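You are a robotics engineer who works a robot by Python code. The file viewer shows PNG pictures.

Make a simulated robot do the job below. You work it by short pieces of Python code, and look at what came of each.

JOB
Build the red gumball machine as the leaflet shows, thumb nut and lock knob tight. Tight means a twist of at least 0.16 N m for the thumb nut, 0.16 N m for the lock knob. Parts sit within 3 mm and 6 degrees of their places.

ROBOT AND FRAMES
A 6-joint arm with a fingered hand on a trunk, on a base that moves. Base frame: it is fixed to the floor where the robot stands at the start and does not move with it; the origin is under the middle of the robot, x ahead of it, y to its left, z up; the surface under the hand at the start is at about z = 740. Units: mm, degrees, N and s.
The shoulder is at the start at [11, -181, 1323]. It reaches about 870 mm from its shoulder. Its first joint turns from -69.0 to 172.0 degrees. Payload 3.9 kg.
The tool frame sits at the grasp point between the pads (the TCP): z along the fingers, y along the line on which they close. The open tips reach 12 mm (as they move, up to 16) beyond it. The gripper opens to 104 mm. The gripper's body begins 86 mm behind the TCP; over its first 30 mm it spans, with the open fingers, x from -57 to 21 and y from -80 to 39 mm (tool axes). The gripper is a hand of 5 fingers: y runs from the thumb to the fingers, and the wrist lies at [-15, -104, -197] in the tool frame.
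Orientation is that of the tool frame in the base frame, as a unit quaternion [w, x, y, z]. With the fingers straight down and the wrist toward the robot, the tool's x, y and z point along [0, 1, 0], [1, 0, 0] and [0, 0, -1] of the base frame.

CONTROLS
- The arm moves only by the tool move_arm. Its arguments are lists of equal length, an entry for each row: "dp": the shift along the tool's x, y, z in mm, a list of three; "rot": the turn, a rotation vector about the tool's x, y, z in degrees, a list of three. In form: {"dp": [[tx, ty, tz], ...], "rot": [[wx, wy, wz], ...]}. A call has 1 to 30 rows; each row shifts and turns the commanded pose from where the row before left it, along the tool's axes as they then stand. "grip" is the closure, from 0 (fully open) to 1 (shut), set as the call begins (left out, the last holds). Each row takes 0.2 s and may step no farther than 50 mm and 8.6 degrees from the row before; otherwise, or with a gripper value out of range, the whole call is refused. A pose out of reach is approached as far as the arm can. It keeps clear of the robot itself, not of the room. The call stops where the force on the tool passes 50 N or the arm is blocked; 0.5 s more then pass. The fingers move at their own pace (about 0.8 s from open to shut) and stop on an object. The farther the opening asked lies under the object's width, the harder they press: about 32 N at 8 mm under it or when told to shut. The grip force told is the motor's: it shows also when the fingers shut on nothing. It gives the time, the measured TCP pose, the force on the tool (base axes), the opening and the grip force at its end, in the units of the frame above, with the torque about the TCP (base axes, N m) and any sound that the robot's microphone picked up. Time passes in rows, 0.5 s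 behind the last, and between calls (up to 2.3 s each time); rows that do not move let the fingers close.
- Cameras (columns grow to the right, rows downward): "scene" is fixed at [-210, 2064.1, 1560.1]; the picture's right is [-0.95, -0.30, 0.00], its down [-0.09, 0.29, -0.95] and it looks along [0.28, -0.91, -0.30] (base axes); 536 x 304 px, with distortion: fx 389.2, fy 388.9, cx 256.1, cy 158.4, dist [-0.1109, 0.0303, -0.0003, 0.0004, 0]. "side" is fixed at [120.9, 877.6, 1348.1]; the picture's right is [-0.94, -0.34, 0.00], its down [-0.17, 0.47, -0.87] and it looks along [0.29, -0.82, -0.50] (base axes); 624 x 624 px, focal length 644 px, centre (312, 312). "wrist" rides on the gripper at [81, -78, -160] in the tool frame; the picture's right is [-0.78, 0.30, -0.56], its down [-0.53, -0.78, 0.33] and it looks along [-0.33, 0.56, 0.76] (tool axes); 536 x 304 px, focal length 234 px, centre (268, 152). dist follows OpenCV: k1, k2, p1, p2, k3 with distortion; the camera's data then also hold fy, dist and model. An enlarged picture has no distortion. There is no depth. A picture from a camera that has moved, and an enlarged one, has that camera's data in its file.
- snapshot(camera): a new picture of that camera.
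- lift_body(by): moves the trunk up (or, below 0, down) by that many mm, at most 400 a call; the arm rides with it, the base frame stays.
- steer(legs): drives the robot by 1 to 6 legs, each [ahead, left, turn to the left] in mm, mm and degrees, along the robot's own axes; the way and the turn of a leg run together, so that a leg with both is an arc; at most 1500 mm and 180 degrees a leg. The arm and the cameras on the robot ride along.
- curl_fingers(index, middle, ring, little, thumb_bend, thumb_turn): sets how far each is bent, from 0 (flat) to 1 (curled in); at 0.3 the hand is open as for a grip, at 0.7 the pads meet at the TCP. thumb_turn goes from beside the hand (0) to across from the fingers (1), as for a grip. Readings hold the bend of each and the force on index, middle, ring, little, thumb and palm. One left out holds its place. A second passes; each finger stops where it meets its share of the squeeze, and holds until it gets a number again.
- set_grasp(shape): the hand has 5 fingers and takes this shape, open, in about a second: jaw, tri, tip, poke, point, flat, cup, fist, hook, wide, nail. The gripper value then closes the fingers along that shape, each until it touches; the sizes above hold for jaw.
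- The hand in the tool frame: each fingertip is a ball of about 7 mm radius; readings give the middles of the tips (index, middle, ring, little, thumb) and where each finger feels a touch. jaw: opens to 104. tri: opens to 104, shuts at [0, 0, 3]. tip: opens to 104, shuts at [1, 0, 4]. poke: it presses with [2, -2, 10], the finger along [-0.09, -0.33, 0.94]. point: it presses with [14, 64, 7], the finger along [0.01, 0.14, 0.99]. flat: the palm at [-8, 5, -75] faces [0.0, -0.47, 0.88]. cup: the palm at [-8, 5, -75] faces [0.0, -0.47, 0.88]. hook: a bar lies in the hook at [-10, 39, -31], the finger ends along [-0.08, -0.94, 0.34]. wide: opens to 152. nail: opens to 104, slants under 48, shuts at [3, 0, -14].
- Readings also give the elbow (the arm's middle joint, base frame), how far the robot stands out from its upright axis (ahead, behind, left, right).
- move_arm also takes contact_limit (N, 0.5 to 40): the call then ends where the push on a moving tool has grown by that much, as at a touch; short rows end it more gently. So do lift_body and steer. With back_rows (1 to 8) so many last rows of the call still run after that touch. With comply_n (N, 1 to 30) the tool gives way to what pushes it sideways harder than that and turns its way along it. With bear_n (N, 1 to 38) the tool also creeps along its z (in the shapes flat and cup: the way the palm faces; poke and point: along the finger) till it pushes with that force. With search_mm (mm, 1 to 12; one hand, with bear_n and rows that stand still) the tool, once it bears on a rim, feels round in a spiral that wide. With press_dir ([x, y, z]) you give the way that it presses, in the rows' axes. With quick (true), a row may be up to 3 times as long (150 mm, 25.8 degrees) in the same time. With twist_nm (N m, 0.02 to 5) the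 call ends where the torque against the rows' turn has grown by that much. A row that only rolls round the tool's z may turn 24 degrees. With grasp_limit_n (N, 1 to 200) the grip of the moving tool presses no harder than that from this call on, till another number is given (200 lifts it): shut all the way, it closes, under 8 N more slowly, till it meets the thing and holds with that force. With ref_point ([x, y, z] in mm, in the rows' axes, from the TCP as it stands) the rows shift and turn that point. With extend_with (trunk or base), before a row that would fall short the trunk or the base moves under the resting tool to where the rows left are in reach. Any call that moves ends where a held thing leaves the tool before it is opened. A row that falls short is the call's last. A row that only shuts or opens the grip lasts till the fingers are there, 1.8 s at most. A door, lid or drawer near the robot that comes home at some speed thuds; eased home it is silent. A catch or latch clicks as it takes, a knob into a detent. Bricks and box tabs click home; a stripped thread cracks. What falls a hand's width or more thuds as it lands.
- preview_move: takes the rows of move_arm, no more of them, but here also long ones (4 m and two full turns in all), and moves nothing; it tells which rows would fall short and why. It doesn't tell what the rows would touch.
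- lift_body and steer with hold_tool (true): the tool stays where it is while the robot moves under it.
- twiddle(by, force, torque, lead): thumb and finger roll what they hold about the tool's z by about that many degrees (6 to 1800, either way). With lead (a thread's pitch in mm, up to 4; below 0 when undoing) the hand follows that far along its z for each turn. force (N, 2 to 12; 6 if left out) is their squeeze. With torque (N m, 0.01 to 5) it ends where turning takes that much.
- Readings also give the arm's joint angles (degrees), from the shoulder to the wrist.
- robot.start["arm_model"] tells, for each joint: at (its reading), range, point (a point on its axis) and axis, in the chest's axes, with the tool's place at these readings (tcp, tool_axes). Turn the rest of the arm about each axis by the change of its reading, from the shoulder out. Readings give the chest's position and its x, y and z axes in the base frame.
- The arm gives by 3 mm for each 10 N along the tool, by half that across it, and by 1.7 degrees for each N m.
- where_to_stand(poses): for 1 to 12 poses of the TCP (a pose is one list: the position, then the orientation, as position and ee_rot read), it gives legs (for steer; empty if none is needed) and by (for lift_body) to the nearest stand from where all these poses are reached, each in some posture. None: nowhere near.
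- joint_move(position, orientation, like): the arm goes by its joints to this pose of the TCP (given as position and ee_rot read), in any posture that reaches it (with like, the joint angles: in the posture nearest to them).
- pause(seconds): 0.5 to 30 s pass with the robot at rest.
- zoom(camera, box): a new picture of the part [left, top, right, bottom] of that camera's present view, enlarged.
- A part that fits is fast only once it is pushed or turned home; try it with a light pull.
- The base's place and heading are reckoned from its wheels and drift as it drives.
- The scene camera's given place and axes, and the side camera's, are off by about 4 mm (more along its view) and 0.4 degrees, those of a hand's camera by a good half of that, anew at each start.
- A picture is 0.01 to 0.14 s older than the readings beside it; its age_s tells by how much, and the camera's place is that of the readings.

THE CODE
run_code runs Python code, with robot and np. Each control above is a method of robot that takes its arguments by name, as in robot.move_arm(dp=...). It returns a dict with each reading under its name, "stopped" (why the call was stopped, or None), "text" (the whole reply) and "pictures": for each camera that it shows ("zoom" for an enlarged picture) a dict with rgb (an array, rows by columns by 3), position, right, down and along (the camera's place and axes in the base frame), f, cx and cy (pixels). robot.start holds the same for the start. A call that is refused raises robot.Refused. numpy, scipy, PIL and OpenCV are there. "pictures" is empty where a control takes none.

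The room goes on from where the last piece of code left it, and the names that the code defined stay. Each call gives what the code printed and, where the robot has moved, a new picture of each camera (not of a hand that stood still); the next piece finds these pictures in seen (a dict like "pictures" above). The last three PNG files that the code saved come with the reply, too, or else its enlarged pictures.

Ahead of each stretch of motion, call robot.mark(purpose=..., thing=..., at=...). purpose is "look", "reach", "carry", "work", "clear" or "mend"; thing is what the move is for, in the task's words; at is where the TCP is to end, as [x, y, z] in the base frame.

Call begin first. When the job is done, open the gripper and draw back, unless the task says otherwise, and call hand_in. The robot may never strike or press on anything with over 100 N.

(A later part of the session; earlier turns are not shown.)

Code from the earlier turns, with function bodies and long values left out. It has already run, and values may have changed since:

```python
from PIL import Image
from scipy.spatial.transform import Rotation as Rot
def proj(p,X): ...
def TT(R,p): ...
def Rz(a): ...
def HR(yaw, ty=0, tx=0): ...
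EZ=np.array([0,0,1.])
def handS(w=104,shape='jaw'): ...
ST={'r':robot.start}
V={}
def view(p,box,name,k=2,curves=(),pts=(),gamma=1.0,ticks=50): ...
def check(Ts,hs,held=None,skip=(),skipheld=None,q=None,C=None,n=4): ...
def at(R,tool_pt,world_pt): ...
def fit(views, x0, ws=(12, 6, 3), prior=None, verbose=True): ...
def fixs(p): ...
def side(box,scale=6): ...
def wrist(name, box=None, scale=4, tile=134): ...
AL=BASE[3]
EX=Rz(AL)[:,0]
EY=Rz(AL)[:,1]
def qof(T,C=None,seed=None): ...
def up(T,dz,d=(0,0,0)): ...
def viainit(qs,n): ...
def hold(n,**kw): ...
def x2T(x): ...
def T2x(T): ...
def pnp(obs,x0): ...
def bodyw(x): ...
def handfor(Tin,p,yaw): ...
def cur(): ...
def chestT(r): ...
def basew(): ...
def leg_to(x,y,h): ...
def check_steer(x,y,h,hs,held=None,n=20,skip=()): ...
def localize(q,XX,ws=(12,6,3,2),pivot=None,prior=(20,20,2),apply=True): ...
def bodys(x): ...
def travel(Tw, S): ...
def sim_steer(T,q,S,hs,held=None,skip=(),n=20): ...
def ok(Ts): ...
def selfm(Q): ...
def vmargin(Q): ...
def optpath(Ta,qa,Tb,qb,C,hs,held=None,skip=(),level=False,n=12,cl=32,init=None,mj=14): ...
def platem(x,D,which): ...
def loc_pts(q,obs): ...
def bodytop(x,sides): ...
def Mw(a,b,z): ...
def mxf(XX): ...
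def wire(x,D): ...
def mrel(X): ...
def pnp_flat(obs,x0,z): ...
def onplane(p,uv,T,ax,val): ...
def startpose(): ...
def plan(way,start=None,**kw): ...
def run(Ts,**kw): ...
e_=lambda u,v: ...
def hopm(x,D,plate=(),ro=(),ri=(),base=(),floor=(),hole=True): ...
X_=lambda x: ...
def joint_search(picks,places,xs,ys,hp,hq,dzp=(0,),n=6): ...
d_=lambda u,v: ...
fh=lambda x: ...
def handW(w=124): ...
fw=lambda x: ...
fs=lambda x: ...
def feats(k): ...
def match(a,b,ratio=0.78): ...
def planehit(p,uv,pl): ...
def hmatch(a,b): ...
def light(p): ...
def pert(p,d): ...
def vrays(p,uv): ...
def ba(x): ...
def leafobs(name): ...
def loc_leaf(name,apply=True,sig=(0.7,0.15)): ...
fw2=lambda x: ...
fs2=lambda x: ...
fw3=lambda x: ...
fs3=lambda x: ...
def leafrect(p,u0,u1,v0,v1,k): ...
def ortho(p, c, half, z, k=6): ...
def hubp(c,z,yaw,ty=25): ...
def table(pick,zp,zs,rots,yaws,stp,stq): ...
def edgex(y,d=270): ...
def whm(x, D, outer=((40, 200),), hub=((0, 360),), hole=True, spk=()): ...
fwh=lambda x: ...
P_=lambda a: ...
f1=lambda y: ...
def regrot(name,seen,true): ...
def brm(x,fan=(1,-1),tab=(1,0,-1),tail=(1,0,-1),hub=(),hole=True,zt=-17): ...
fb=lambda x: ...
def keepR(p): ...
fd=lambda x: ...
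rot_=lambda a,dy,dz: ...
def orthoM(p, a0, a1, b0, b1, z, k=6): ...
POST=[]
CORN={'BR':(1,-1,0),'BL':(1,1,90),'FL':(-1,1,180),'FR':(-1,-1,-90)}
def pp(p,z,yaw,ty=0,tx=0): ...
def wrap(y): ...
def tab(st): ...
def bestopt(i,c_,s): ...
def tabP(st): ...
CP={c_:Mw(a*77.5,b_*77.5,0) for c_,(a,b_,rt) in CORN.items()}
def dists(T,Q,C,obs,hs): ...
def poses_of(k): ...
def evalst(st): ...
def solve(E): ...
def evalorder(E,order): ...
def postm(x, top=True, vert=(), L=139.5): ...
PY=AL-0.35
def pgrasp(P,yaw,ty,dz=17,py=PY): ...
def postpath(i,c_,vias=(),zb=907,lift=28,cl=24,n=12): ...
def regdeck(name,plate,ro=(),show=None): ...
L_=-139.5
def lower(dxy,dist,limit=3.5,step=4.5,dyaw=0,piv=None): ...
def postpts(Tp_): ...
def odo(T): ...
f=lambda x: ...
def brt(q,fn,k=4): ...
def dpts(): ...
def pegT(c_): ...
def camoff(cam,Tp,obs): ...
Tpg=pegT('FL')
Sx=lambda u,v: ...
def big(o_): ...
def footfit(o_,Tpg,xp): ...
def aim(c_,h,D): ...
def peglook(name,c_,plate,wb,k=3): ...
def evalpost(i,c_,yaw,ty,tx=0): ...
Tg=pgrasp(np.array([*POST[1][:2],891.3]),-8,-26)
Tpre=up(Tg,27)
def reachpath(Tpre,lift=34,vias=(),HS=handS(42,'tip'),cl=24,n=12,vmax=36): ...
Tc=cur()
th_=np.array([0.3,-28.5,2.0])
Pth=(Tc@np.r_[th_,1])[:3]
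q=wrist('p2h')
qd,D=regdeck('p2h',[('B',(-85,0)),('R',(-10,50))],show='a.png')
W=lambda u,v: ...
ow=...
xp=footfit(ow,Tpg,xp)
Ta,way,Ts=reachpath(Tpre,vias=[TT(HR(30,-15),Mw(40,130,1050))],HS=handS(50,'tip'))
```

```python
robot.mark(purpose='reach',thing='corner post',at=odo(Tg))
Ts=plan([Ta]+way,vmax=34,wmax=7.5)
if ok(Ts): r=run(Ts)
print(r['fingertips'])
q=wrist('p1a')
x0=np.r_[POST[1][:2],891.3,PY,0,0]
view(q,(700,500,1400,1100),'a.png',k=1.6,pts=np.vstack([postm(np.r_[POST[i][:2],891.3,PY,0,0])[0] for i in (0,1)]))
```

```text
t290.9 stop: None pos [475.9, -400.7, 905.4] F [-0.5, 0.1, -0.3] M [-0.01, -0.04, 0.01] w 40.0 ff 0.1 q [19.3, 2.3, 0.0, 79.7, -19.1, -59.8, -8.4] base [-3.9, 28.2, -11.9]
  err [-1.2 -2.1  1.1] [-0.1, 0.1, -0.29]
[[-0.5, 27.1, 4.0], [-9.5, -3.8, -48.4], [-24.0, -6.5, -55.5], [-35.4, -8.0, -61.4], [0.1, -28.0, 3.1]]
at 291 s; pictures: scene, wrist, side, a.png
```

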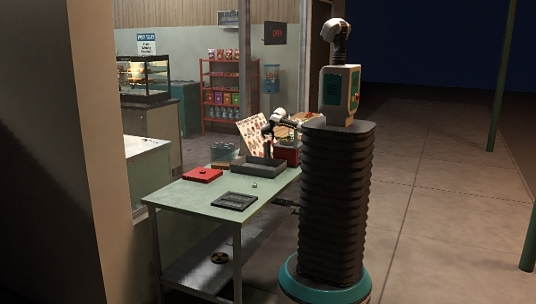

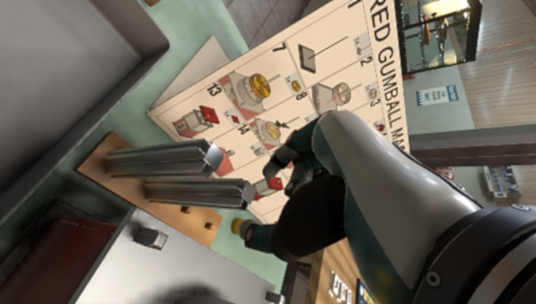

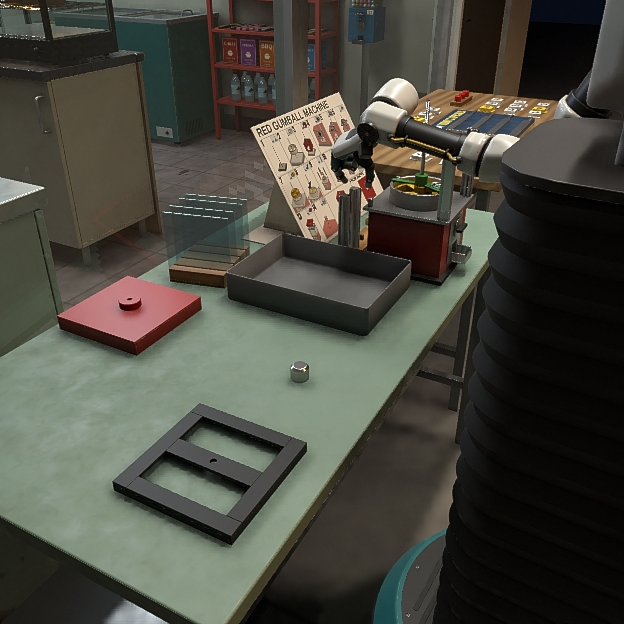

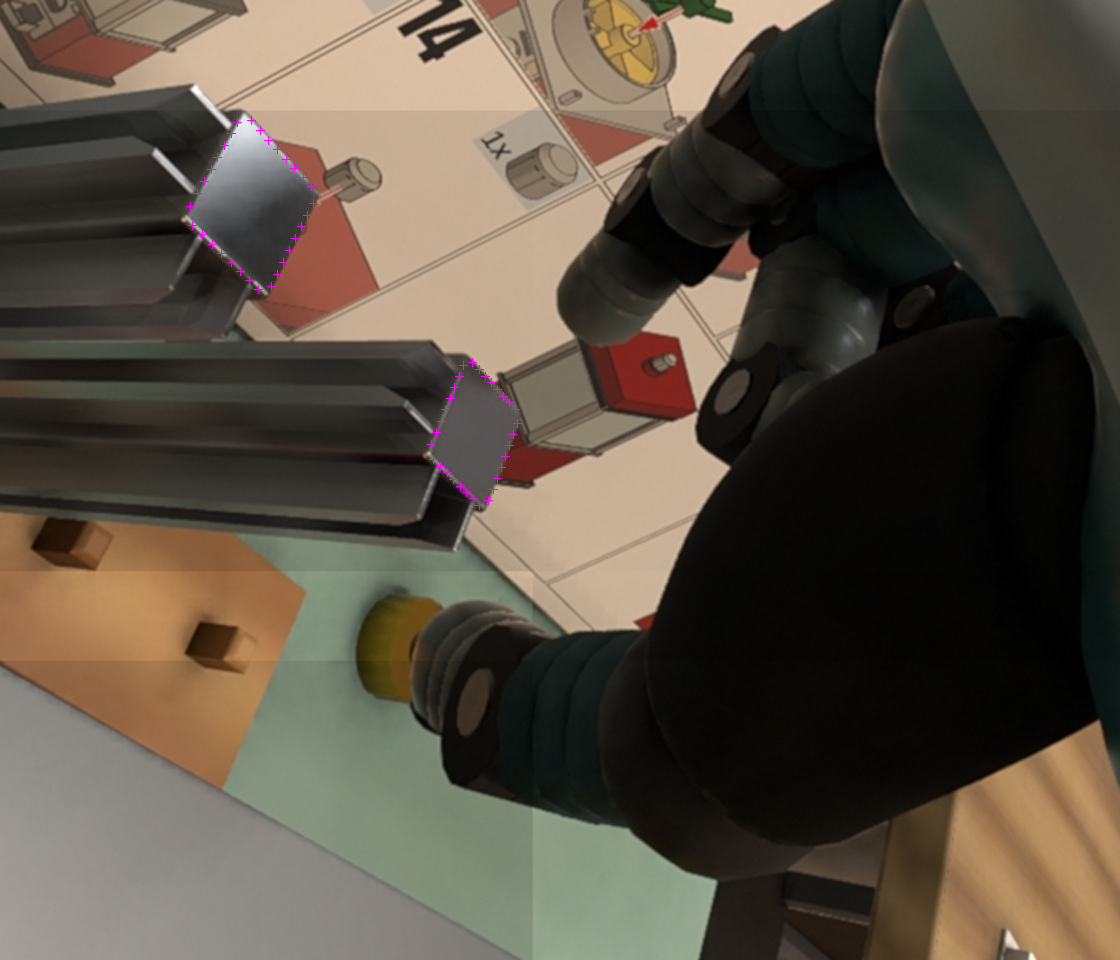

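```python
xq=fit([(q,f)],x0,ws=(10,5,3),prior=[3,3,0.1,2,0.05,0.05])
Tg=pgrasp(xq[:3],-8,-26)
Tc=cur();print(Tg[:3,3]-Tc[:3,3])
Ts=plan([Tg],vmax=10)
r=run(Ts,contact_limit=6)
if not r['stopped']:
    r=hold(3,grip=1,grasp_limit_n=11);print(r['finger forces'],r['fingertips'],r['touch'])
    q=wrist('p1b');view(q,(500,600,1300,1100),'a.png',k=1.6,pts=postm(xq)[0])
    xq2=fit([(q,f)],xq,ws=(12,5,3),prior=[3,3,0.05,2,0.05,0.05])
    Tin=np.linalg.inv(cur())@x2T(xq2);print(Tin.round(2))
    HS=handS(20,'tip')
    Ta,Ts=postpath(1,'BR',[(141,10,880,0),(115,-50,915,0)],zb=908)
    Tb=Ts[-1];check([Tb,up(Tb,-13),up(Tb,-27.5)],handS(42,'tip'),q=qof(Tb),n=6)
```

```text
fit [478.54, -398.17, 891.31, -7.67, -0.0, -0.0] sd [0.1, 0.14, 0.08, 0.89, 0.04, 0.04] n 38 med 0.54 inl 0.74
[  1.    2.3 -28.1]
t292.6 stop: None pos [477.3, -400.4, 876.8] F [-0.6, -0.6, 0.5] M [0.01, 0.03, 0.01] w 40.0 ff 0.1 q [19.0, 1.9, 0.0, 74.3, -20.7, -54.5, -6.0] base [-3.9, 28.1, -11.9]
  err [ 0.1 -1.3 -0.7] [-0.17, 0.08, -0.35]
t294.8 stop: None pos [477.3, -400.3, 876.5] F [0.3, -0.2, 0.5] M [0.04, 0.04, 0.01] w 18.4 ff 10.5 q [19.0, 1.9, 0.0, 74.3, -20.7, -54.4, -6.0] base [-3.9, 28.1, -11.9]
[10.1, 0.0, 0.0, 0.0, 10.5, 0.0] [[0.5, 16.3, 3.5], [-9.2, -4.7, -56.1], [-25.9, -6.0, -62.6], [-36.1, -6.5, -68.8], [0.5, -16.1, 3.4]] [[0.0, 11.9, 3.5], None, None, None, [-0.8, -11.5, 3.2]]
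fit [481.36, -400.68, 891.32, -5.62, -0.01, -0.0] sd [0.11, 0.18, 0.04, 1.1, 0.04, 0.04] n 38 med 0.85 inl 0.74
[[  0.    0.9  -0.4  -8.4]
 [  1.   -0.1  -0.    4.4]
 [ -0.   -0.4  -0.9 -12.4]
 [  0.    0.    0.    1. ]]
rows 8 ikerr 0.0 margin 25 maxstep 5 min|q6| 60 qend [ 16.  23. 105.   1. -83.  -8.] [(4.5, 'p:peg1', 8), (12.8, 'p:dring', 8), (20.6, 'p:deck', 5), (21.3, 'p:holder', 0), (26.4, 'p:post0', 0)]
[[144.0, 15.0, 780.0], [140.0, 3.0, 819.0], [131.0, -16.0, 870.0], [106.0, -48.0, 906.0], [78.0, -79.0, 908.0]] [25. 27. 31. 33. 32.]
rows 2 ikerr 0.0 margin 32 maxstep 2 min|q6| 78 qend [ 14.  22. 103.  -0. -78.  -7.] [(22.2, 'h:rod', 2), (54.1, 'a:rod', 2), (63.3, 'a:pFL', 2), (83.7, 'h:dring', 2), (86.5, 'h:dring2', 2), (91.6, 'h:brushh', 2)]
at 295 s; pictures: scene, wrist, side, a.png
```

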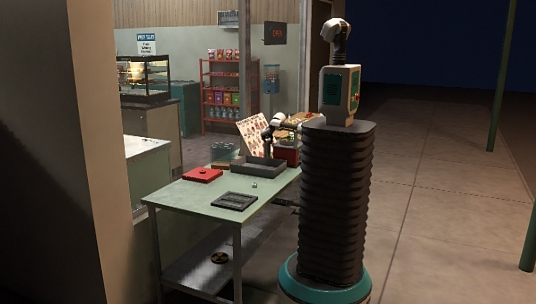

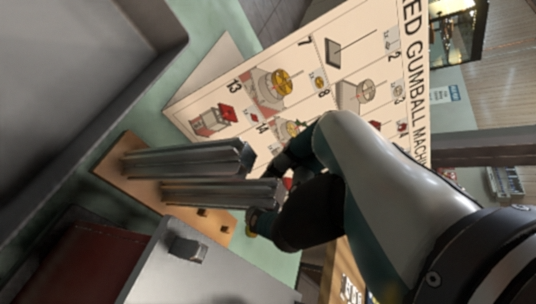

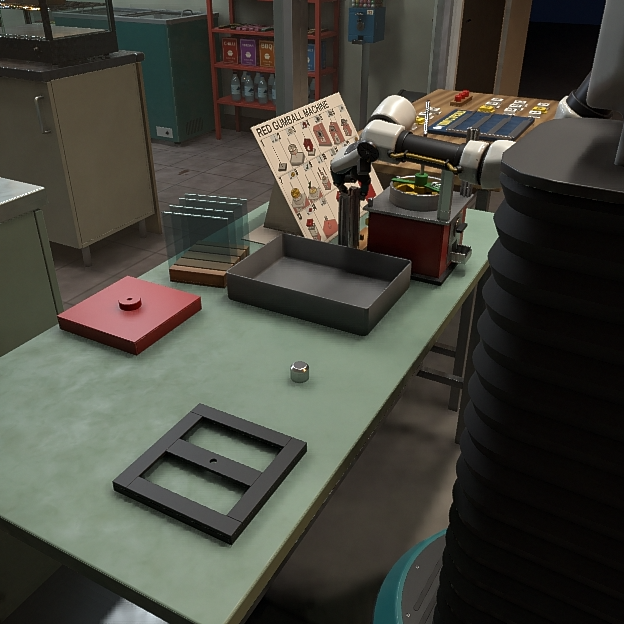

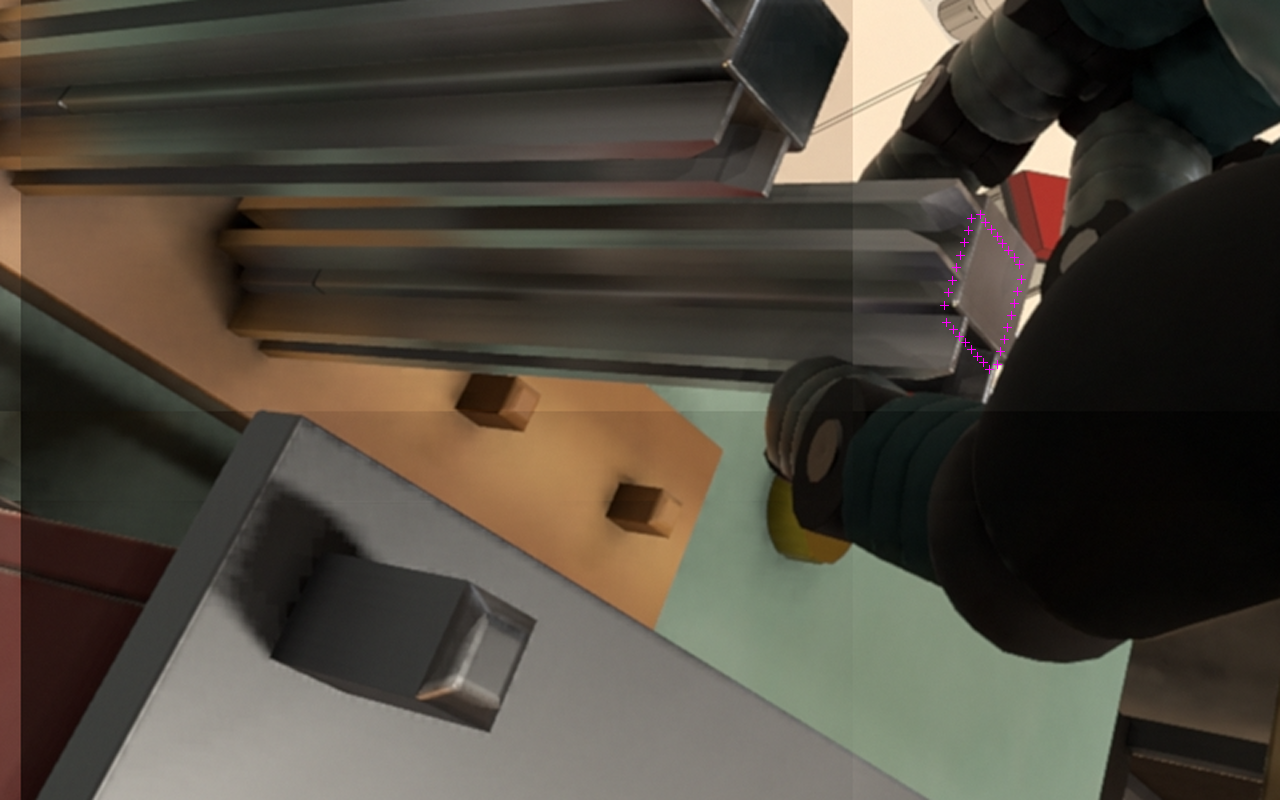

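```python
robot.mark(purpose='carry',thing='corner post',at=odo(up(Tb,-27.5)))
T0_=startpose();Tc=cur()
Tall=[T0_,up(Tc,5),up(Tc,14)]+Ts
if ok(Tall): r=run(Tall);print(r['finger forces'])
q=wrist('p1c')
c=proj(fixs(robot.snapshot(camera='side')['pictures']['side']),CP['BR']+[0,0,895]);print(c)
V['p1cs']=side([int(c[0])-17,int(c[1])-22,int(c[0])+17,int(c[1])+12]);brt(V['p1cs'],'b.png')
view(q,(200,500,1300,1216),'a.png',k=1.3,pts=np.vstack([postpts(cur()@Tin),dpts()]))
```

```text
t297.4 stop: None pos [398.9, -485.4, 1032.6] F [-1.1, -0.4, -1.9] M [0.0, -0.02, 0.0] w 18.4 ff 11.1 q [16.0, 23.1, 0.0, 105.3, 1.3, -82.4, -8.5] base [-3.9, 28.1, -11.9]
  err [ 1.  -1.4  0.1] [-0.07, 0.0, 0.41]
[10.1, 0.0, 0.1, 0.0, 10.8, 0.0]
[398.2 178.2]
at 297 s; pictures: scene, wrist, side, b.png, a.png
```

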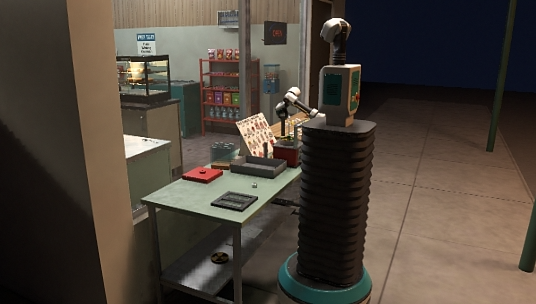

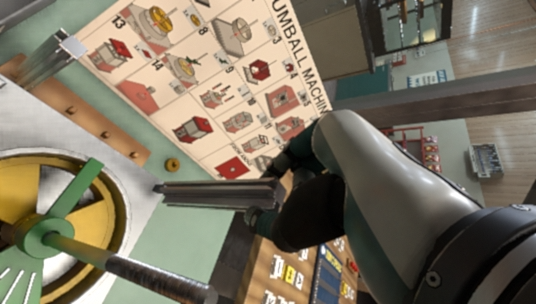

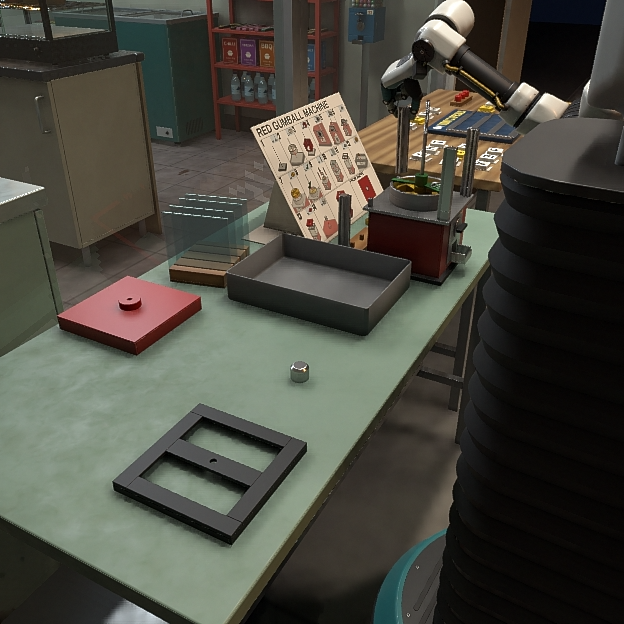

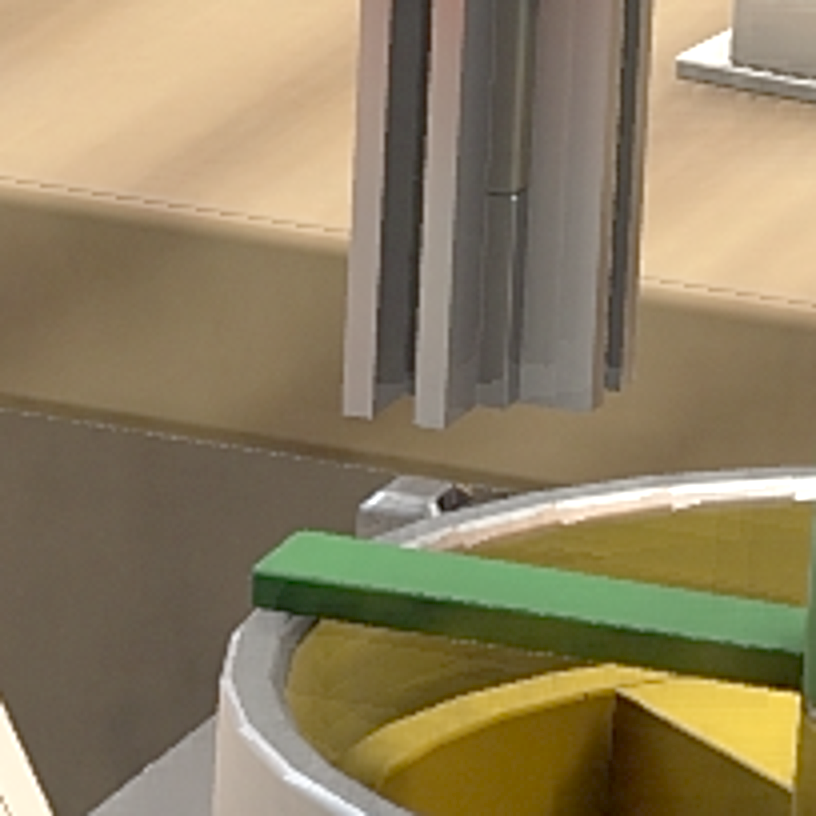

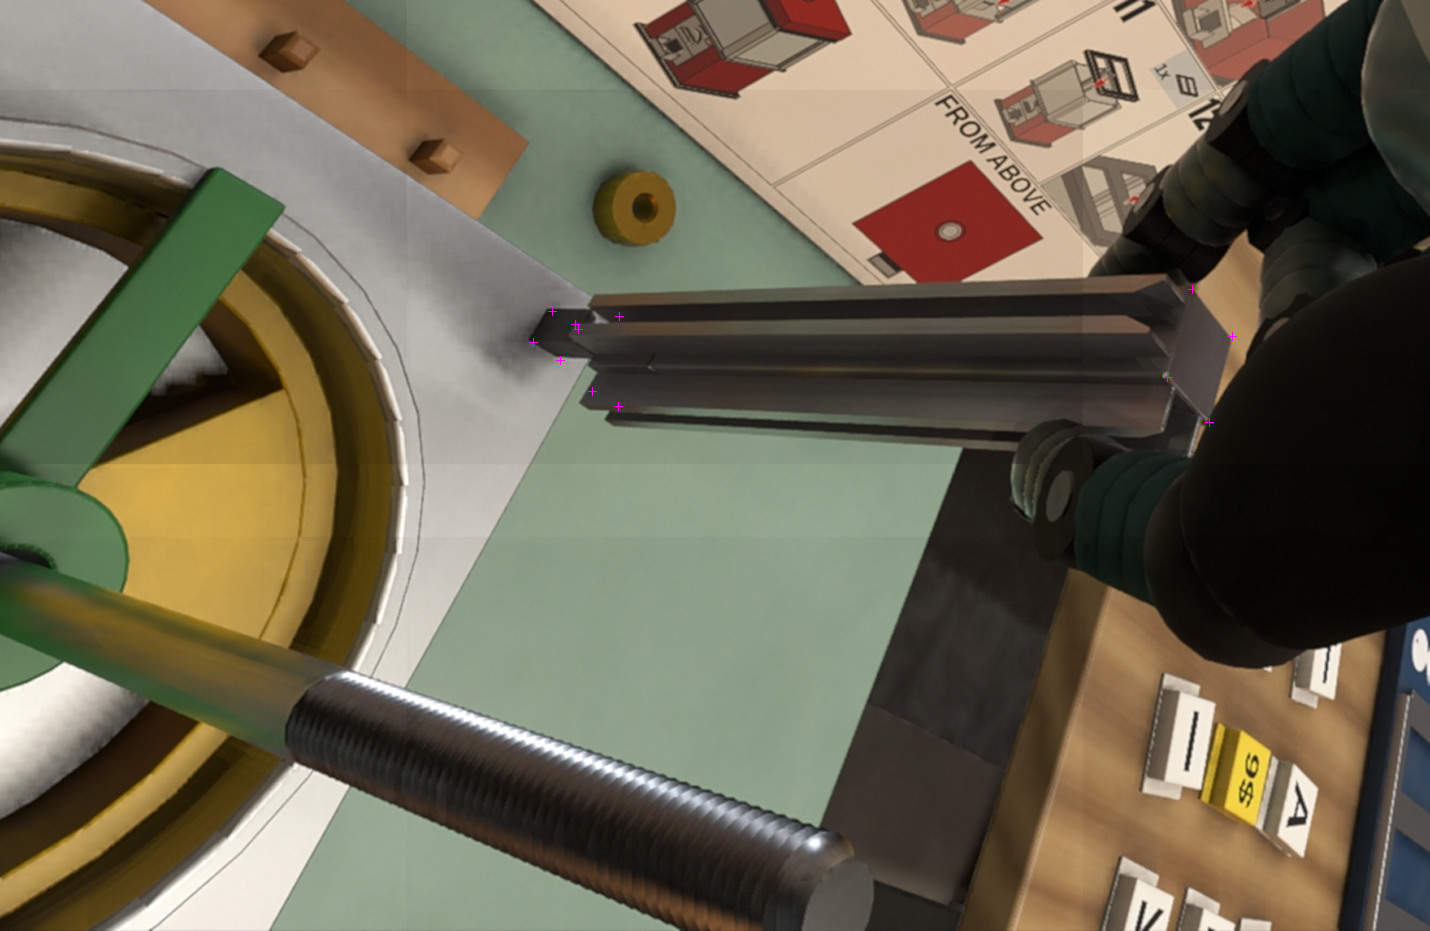

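```python
qd,D=regdeck('p1c',[('F',(-20,65)),('L',(-65,-5)),('L',(20,60))],show='c.png')
view(qd,(590,700,730,850),'a.png',k=6,pts=dpts());view(qd,(1040,690,1180,860),'b.png',k=6)
```

```text
fit [335.4, -395.58, 880.59, 172.81, 0.0, 0.0] sd [0.07, 0.14, 0.21, 0.05, 0.04, 0.04] n 67 med 0.03 inl 1.00
at 297 s; pictures: c.png, a.png, b.png
```

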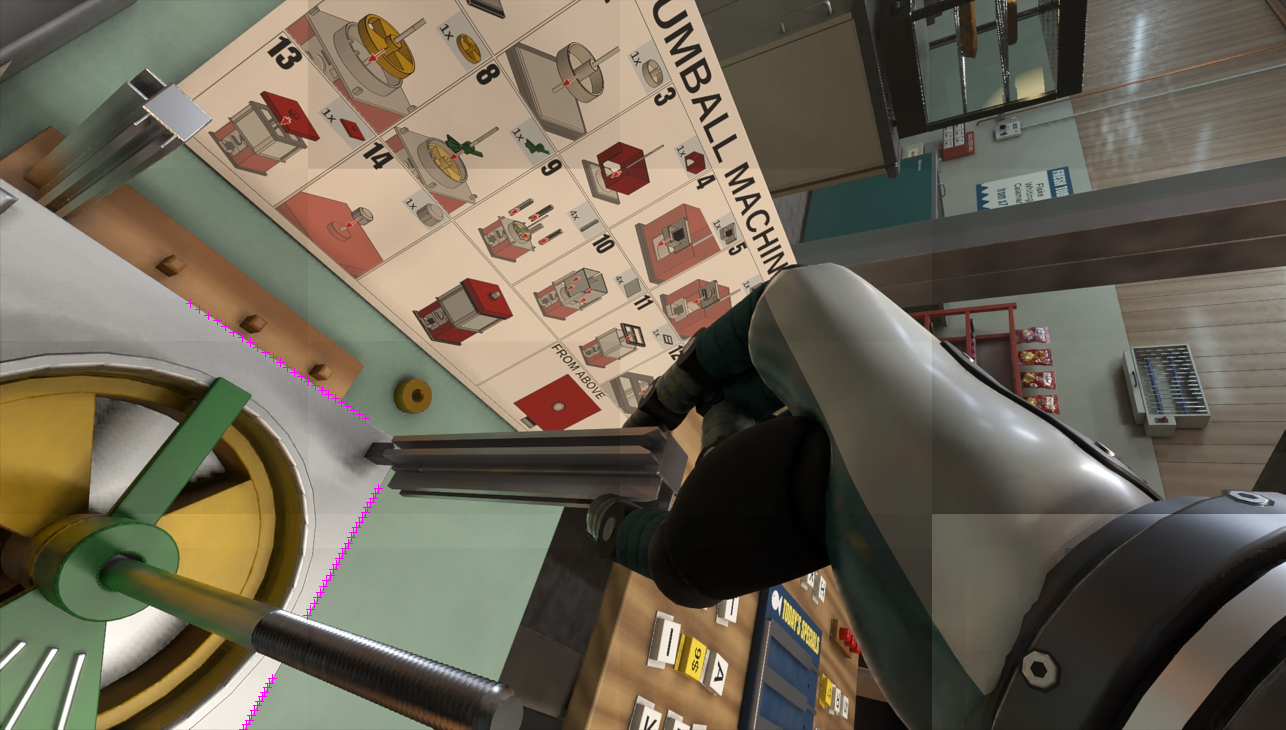

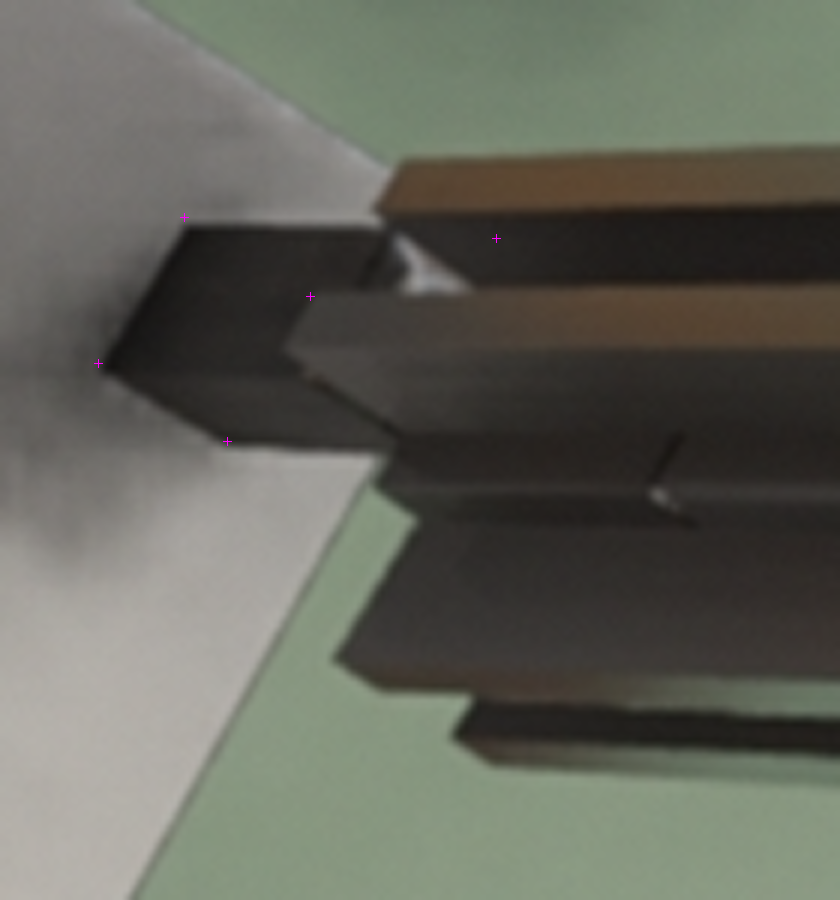

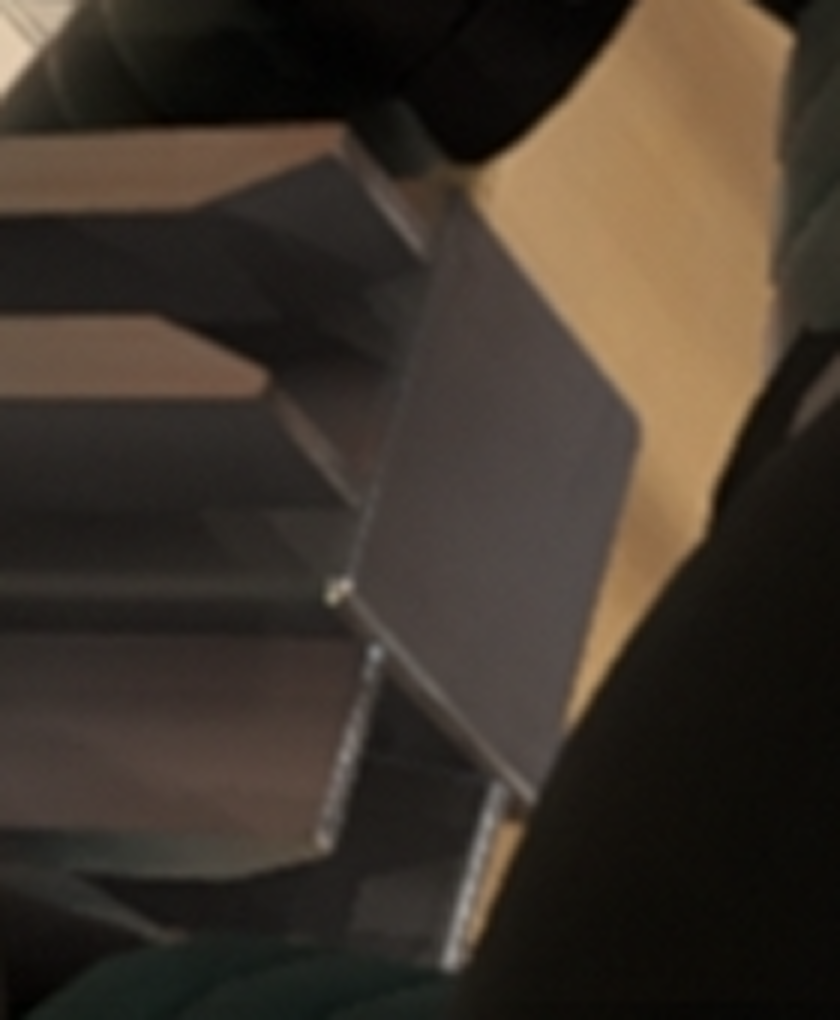

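```python
Tpg=pegT('BR');W=lambda u,v:(590+u/6,700+v/6);W2=lambda u,v:(1040+u/6,690+v/6)
qd2=camoff(qd,Tpg,[((4,4,0),W(189,226)),((-4,4,0),W(103,372)),((-4,-4,0),W(228,446))])
sd2=camoff(V['p1cs'],Tpg,[((4,4,17.7),Sx(358,506)),((2,-2,20),Sx(399,475)),((-2,-2,20),Sx(448,482)),((-2,2,20),Sx(435,497))])
FT=[(4.75,14.7),(2,14.7),(-2,14.7),(-4.75,14.7),(-7.5,7.5),(-14.7,4.75),(-14.7,2),(-14.7,-2),(-14.7,-4.75)]
ow=[(qd2,(*X_,L_),W(*uv_)) for X_,uv_ in zip(FT,[(402,158),(374,210),(314,294),(284,350),(373,484),(332,658),(380,690),(451,735),(492,765)])]
ow+=[(qd2,(*X_,0),W2(*uv_)) for X_,uv_ in [((7.5,7.5),(458,182)),((7.5,-7.5),(645,425)),((-7.5,-7.5),(535,808)),((-7.5,7.5),(340,590)),((4.75,14.7),(345,122)),((-4.75,14.7),(266,390)),((-14.7,4.75),(318,850))]]
os_=[(sd2,(*X_,L_),Sx(*uv_)) for X_,uv_ in zip(FT,[(343,415),(372,418),(415,427),(443,430),(510,408),(592,411)])]
xp=T2x(D@cur()@Tin)
xp=footfit(ow,Tpg,xp);xp=footfit(ow+os_,Tpg,xp)
```

```text
off [[0.7, 1.4], [0.8, 1.4], [0.1, 0.8]]
off [[-0.3, 0.4], [-1.6, 2.5], [0.4, 2.7], [1.1, 3.4]]
pnp [403.03, -485.33, 1048.76, -10.87, -0.57, 1.23] 2.6
foot [-2.6 -2.3 28.7] top [  0.1  -0.5 168.2]
[[-0.1, 1.0], [-0.8, 1.0], [1.2, -0.2], [0.7, -0.7], [-1.9, 0.6], [0.6, -0.1], [0.3, -0.4], [-0.5, -0.7], [0.0, -0.8], [0.1, -0.7], [0.8, -0.7], [1.3, 2.3], [-0.6, -0.3], [-0.6, 2.1], [-0.8, 0.1], [0.3, -2.6]]
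pnp [402.33, -483.27, 1050.13, -10.87, -1.08, 1.04] 3.1
foot [-3.  -1.5 30.1] top [ -0.8   1.4 169.5]
[[-0.1, 0.7], [-0.8, 0.7], [1.1, -0.4], [0.5, -0.8], [-1.9, 0.6], [0.6, 0.1], [0.4, -0.2], [-0.4, -0.5], [0.3, -0.6], [0.5, -1.5], [2.1, -0.8], [2.1, 3.1], [-0.8, -0.0], [-0.8, 1.3], [-1.4, -0.1], [-0.0, -1.8], [1.0, -0.0], [0.7, 0.3], [0.1, -0.3], [0.1, 0.0], [-0.8, 1.5], [-0.6, 0.9]]
at 297 s; pictures: none, as the robot has not moved
```

```python
xm=xp.copy();xm[:3]=(np.array([403.03,-485.33,1048.76])+xp[:3])/2;xm[4:]=(np.array([-0.57,1.23])+xp[4:])/2
Tin=np.linalg.inv(cur())@np.linalg.inv(D)@x2T(xm)
def aim2(c_,h,D,keep=None,dxy=(0,0)):
    # foot over the peg; the lean about the pinch axis is kept
    Tp=pegT(c_);P=D@cur()@Tin;zc=Tp[:3,:3].T@P[:3,2]
    z=np.array([zc[0] if keep=='a' else 0,zc[1] if keep=='b' else 0,1.]);z=Tp[:3,:3]@z/np.linalg.norm(z)
    R=Rot.from_rotvec(np.cross(EZ,z)).as_matrix()@Rz(AL+CORN[c_][2])
    return np.linalg.inv(D)@at(R,[0,0,L_],Tp[:3,3]+[0,0,h]+dxy[0]*EX+dxy[1]*EY)@np.linalg.inv(Tin)
Ts=[startpose()]+[aim2('BR',h,D,'b') for h in (28.5,27,25,23)]
print([ (T[:3,3]-cur()[:3,3]).round(1) for T in Ts])
r=run(Ts,contact_limit=4)
PLB=[('F',(-20,65)),('L',(-65,-5)),('L',(20,60))]
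qd,D=peglook('p1d','BR',PLB,(590,700,730,850),k=6)
view(qd,(1040,690,1180,860),'c.png',k=6)
```

```text
[array([-0.6,  0.9, -0.1]), array([ 0.9,  1.7, -0.9]), array([ 0.9,  1.7, -2.4]), array([ 0.9,  1.7, -4.4]), array([ 0.9,  1.7, -6.4])]
t299.1 stop: None pos [400.8, -484.3, 1027.5] F [0.0, -0.5, -1.2] M [-0.01, -0.01, 0.03] w 18.4 ff 11.3 q [14.4, 24.1, 0.0, 105.7, 3.5, -79.6, -9.5] base [-3.9, 28.1, -11.9]
  err [ 1.  -0.9  0.8] [-0.01, 0.22, -0.14]
fit [335.6, -396.18, 880.6, 172.9, 0.0, 0.01] sd [0.08, 0.15, 0.21, 0.06, 0.04, 0.04] n 64 med 0.01 inl 1.00
pred foot [ 0.2 -0.4 23.8]
at 299 s; pictures: scene, wrist, side, b.png, a.png, c.png
```

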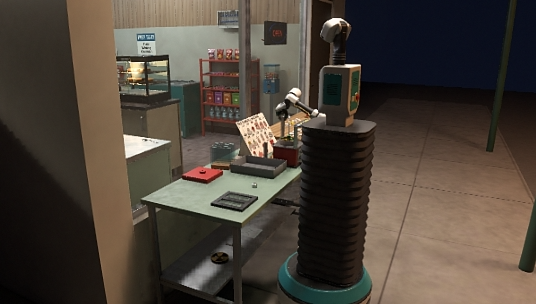

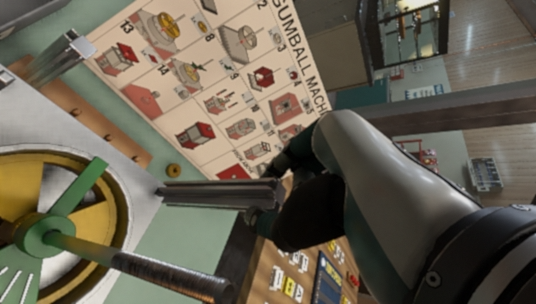

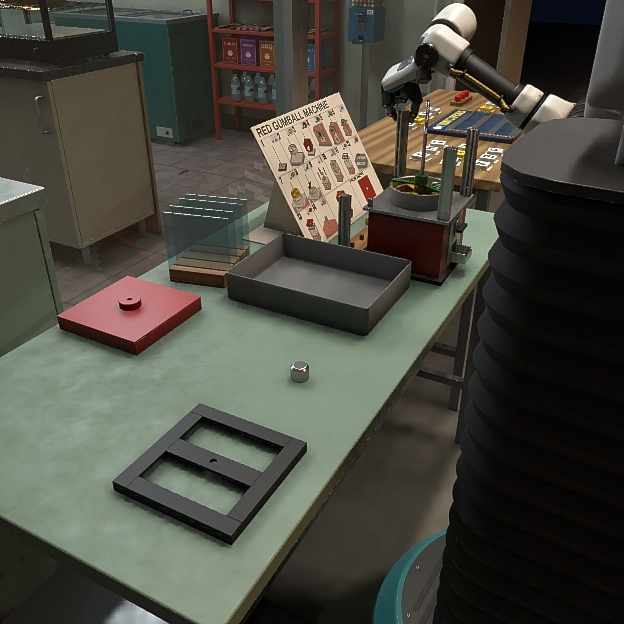

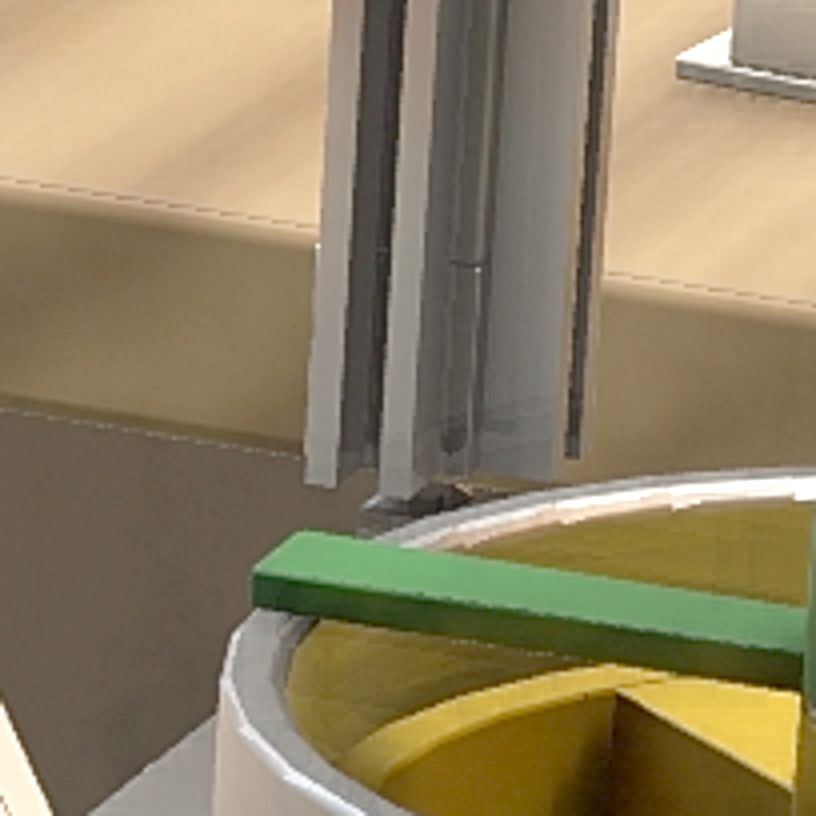

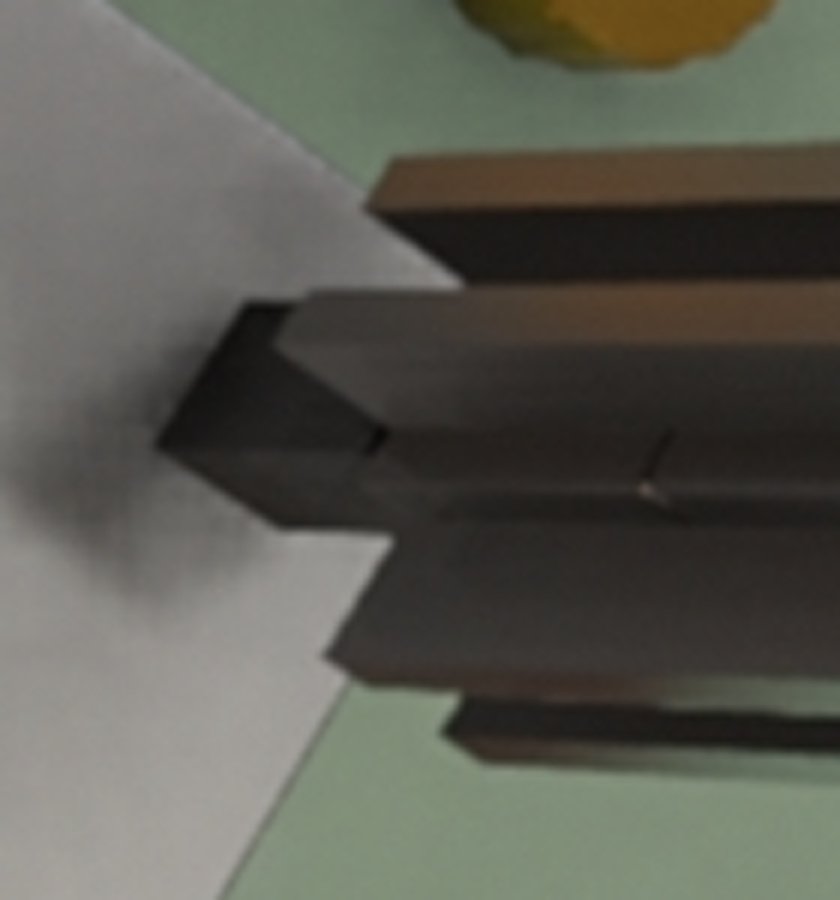

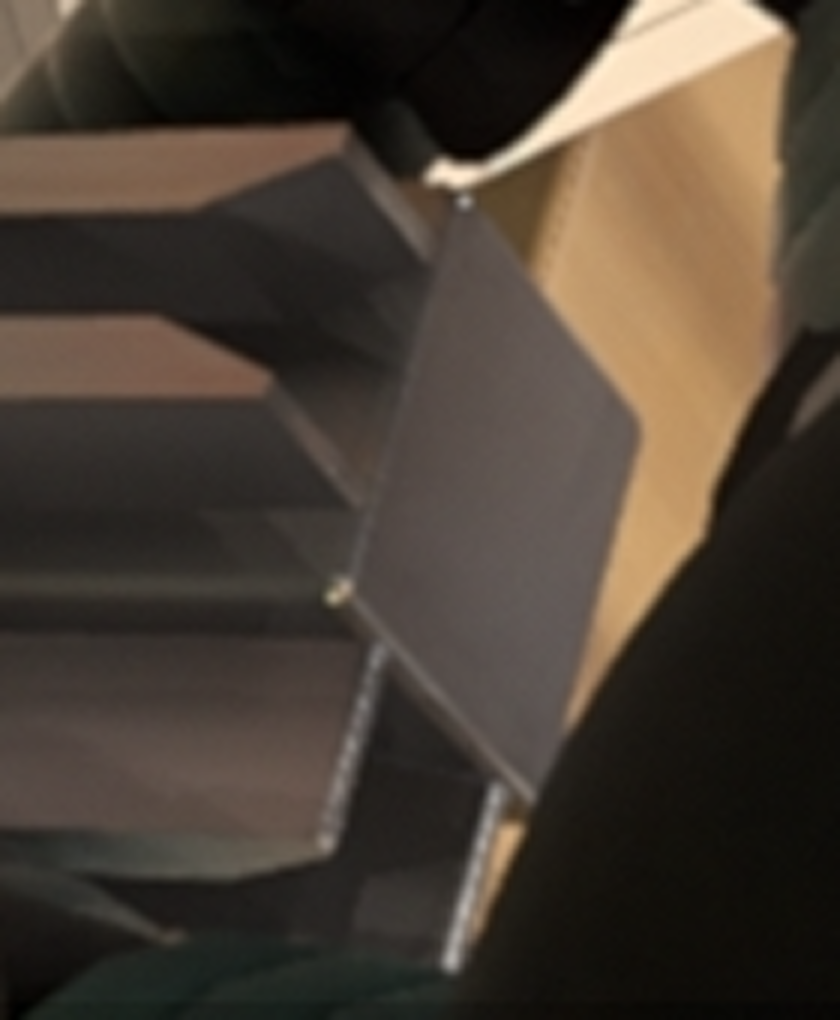

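```python
qd2=camoff(qd,Tpg,[((4,4,0),W(247,302)),((-4,4,0),W(156,447)),((-4,-4,0),W(280,527))])
ow=[(qd2,X_,np.array(uv_)+(np.array([-9,-3])/6 if X_[2]<-1 else np.array([2,1])/6)) for _,X_,uv_ in ow]
sd2=camoff(V['p1ds'],Tpg,[((4,4,17.7),Sx(358,506)),((2,-2,20),Sx(399,475)),((-2,-2,20),Sx(448,482)),((-2,2,20),Sx(435,497))])
os_=[(sd2,(*X_,L_),Sx(*uv_)) for X_,uv_ in zip(FT,[(304,485),(334,488),(380,496),(408,500),(470,478),(552,482)])]
xp1=footfit(ow,Tpg,xp);xp=footfit(ow+os_,Tpg,xp)
ft=np.mean([(np.linalg.inv(Tpg)@x2T(x_)@np.r_[0,0,L_,1])[:3] for x_ in (xp1,xp)],0);tp_=np.mean([(np.linalg.inv(Tpg)@x2T(x_)@np.r_[0,0,0,1])[:3] for x_ in (xp1,xp)],0)
def seat(ft,tp_,dyaw=0):
    Tc=cur();T1=at(Rz(dyaw)@Tc[:3,:3],Tin[:3,3],(Tc@Tin)[:3,3]);T2=T1.copy();T1[:3,3]+=-ft[0]*EX-ft[1]*EY;T2[:3,3]+=-tp_[0]*EX-tp_[1]*EY
    h=ft[2];Ts=[startpose()]+[up(T1,z-h) for z in (h-1,21,19,17,14.5)]+[up(T2,z-h) for z in (10,6,2,-1.5)]
    r=run(Ts,contact_limit=5.5);print('went down',Tc[2,3]-cur()[2,3],'of',h,r['finger forces']);return r
if np.abs(ft[:2]).max()<1.3:
    r=seat(ft,tp_);qd,D=peglook('p1e','BR',PLB,(560,680,760,880),k=4)
```

```text
off [[0.2, 1.4], [0.2, 1.4], [-0.1, 0.7]]
off [[-0.3, 0.4], [-1.6, 2.5], [0.4, 2.7], [1.1, 3.4]]
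pnp [404.33, -483.71, 1043.42, -8.15, -0.56, 0.46] 2.5
foot [ 0.3 -0.2 23.3] top [  1.2   1.3 162.8]
[[-0.1, 0.9], [-0.8, 0.9], [1.2, -0.3], [0.6, -0.7], [-1.9, 0.6], [0.6, 0.0], [0.3, -0.3], [-0.5, -0.6], [0.1, -0.7], [0.1, -0.8], [0.6, -0.8], [1.2, 2.3], [-0.5, -0.2], [-0.6, 2.0], [-0.7, 0.2], [0.3, -2.5]]
pnp [404.21, -483.41, 1043.62, -8.16, -0.64, 0.42] 2.4
foot [ 0.2 -0.1 23.5] top [  1.    1.6 163. ]
[[-0.0, 0.8], [-0.8, 0.8], [1.2, -0.4], [0.6, -0.8], [-1.9, 0.5], [0.6, -0.1], [0.3, -0.3], [-0.5, -0.6], [0.1, -0.8], [0.2, -1.0], [0.8, -0.8], [1.3, 2.4], [-0.6, -0.2], [-0.6, 1.9], [-0.8, 0.1], [0.3, -2.4], [1.4, -0.3], [0.9, 0.1], [-0.3, -0.4], [-0.1, -0.3], [-0.5, 1.2], [-0.4, 0.2]]
t301.3 stop: None pos [401.7, -485.8, 1004.3] F [-0.5, 0.1, 2.4] M [0.02, 0.01, 0.02] w 18.5 ff 11.3 q [12.6, 23.4, 0.0, 103.4, 2.6, -75.5, -9.2] base [-3.9, 28.1, -11.9]
  err [ 1.1 -0.1  1.9] [-0.06, -0.15, -0.04]
went down 23.01934056374705 of 23.434507620995774 [10.5, 0.1, 0.0, 0.0, 11.5, 0.0]
fit [335.93, -395.31, 880.59, 172.86, 0.01, 0.01] sd [0.09, 0.16, 0.21, 0.07, 0.04, 0.04] n 59 med 0.17 inl 0.98
pred foot [ 0.3 -2.6  0.8]
at 301 s; pictures: scene, wrist, side, b.png, a.png
```

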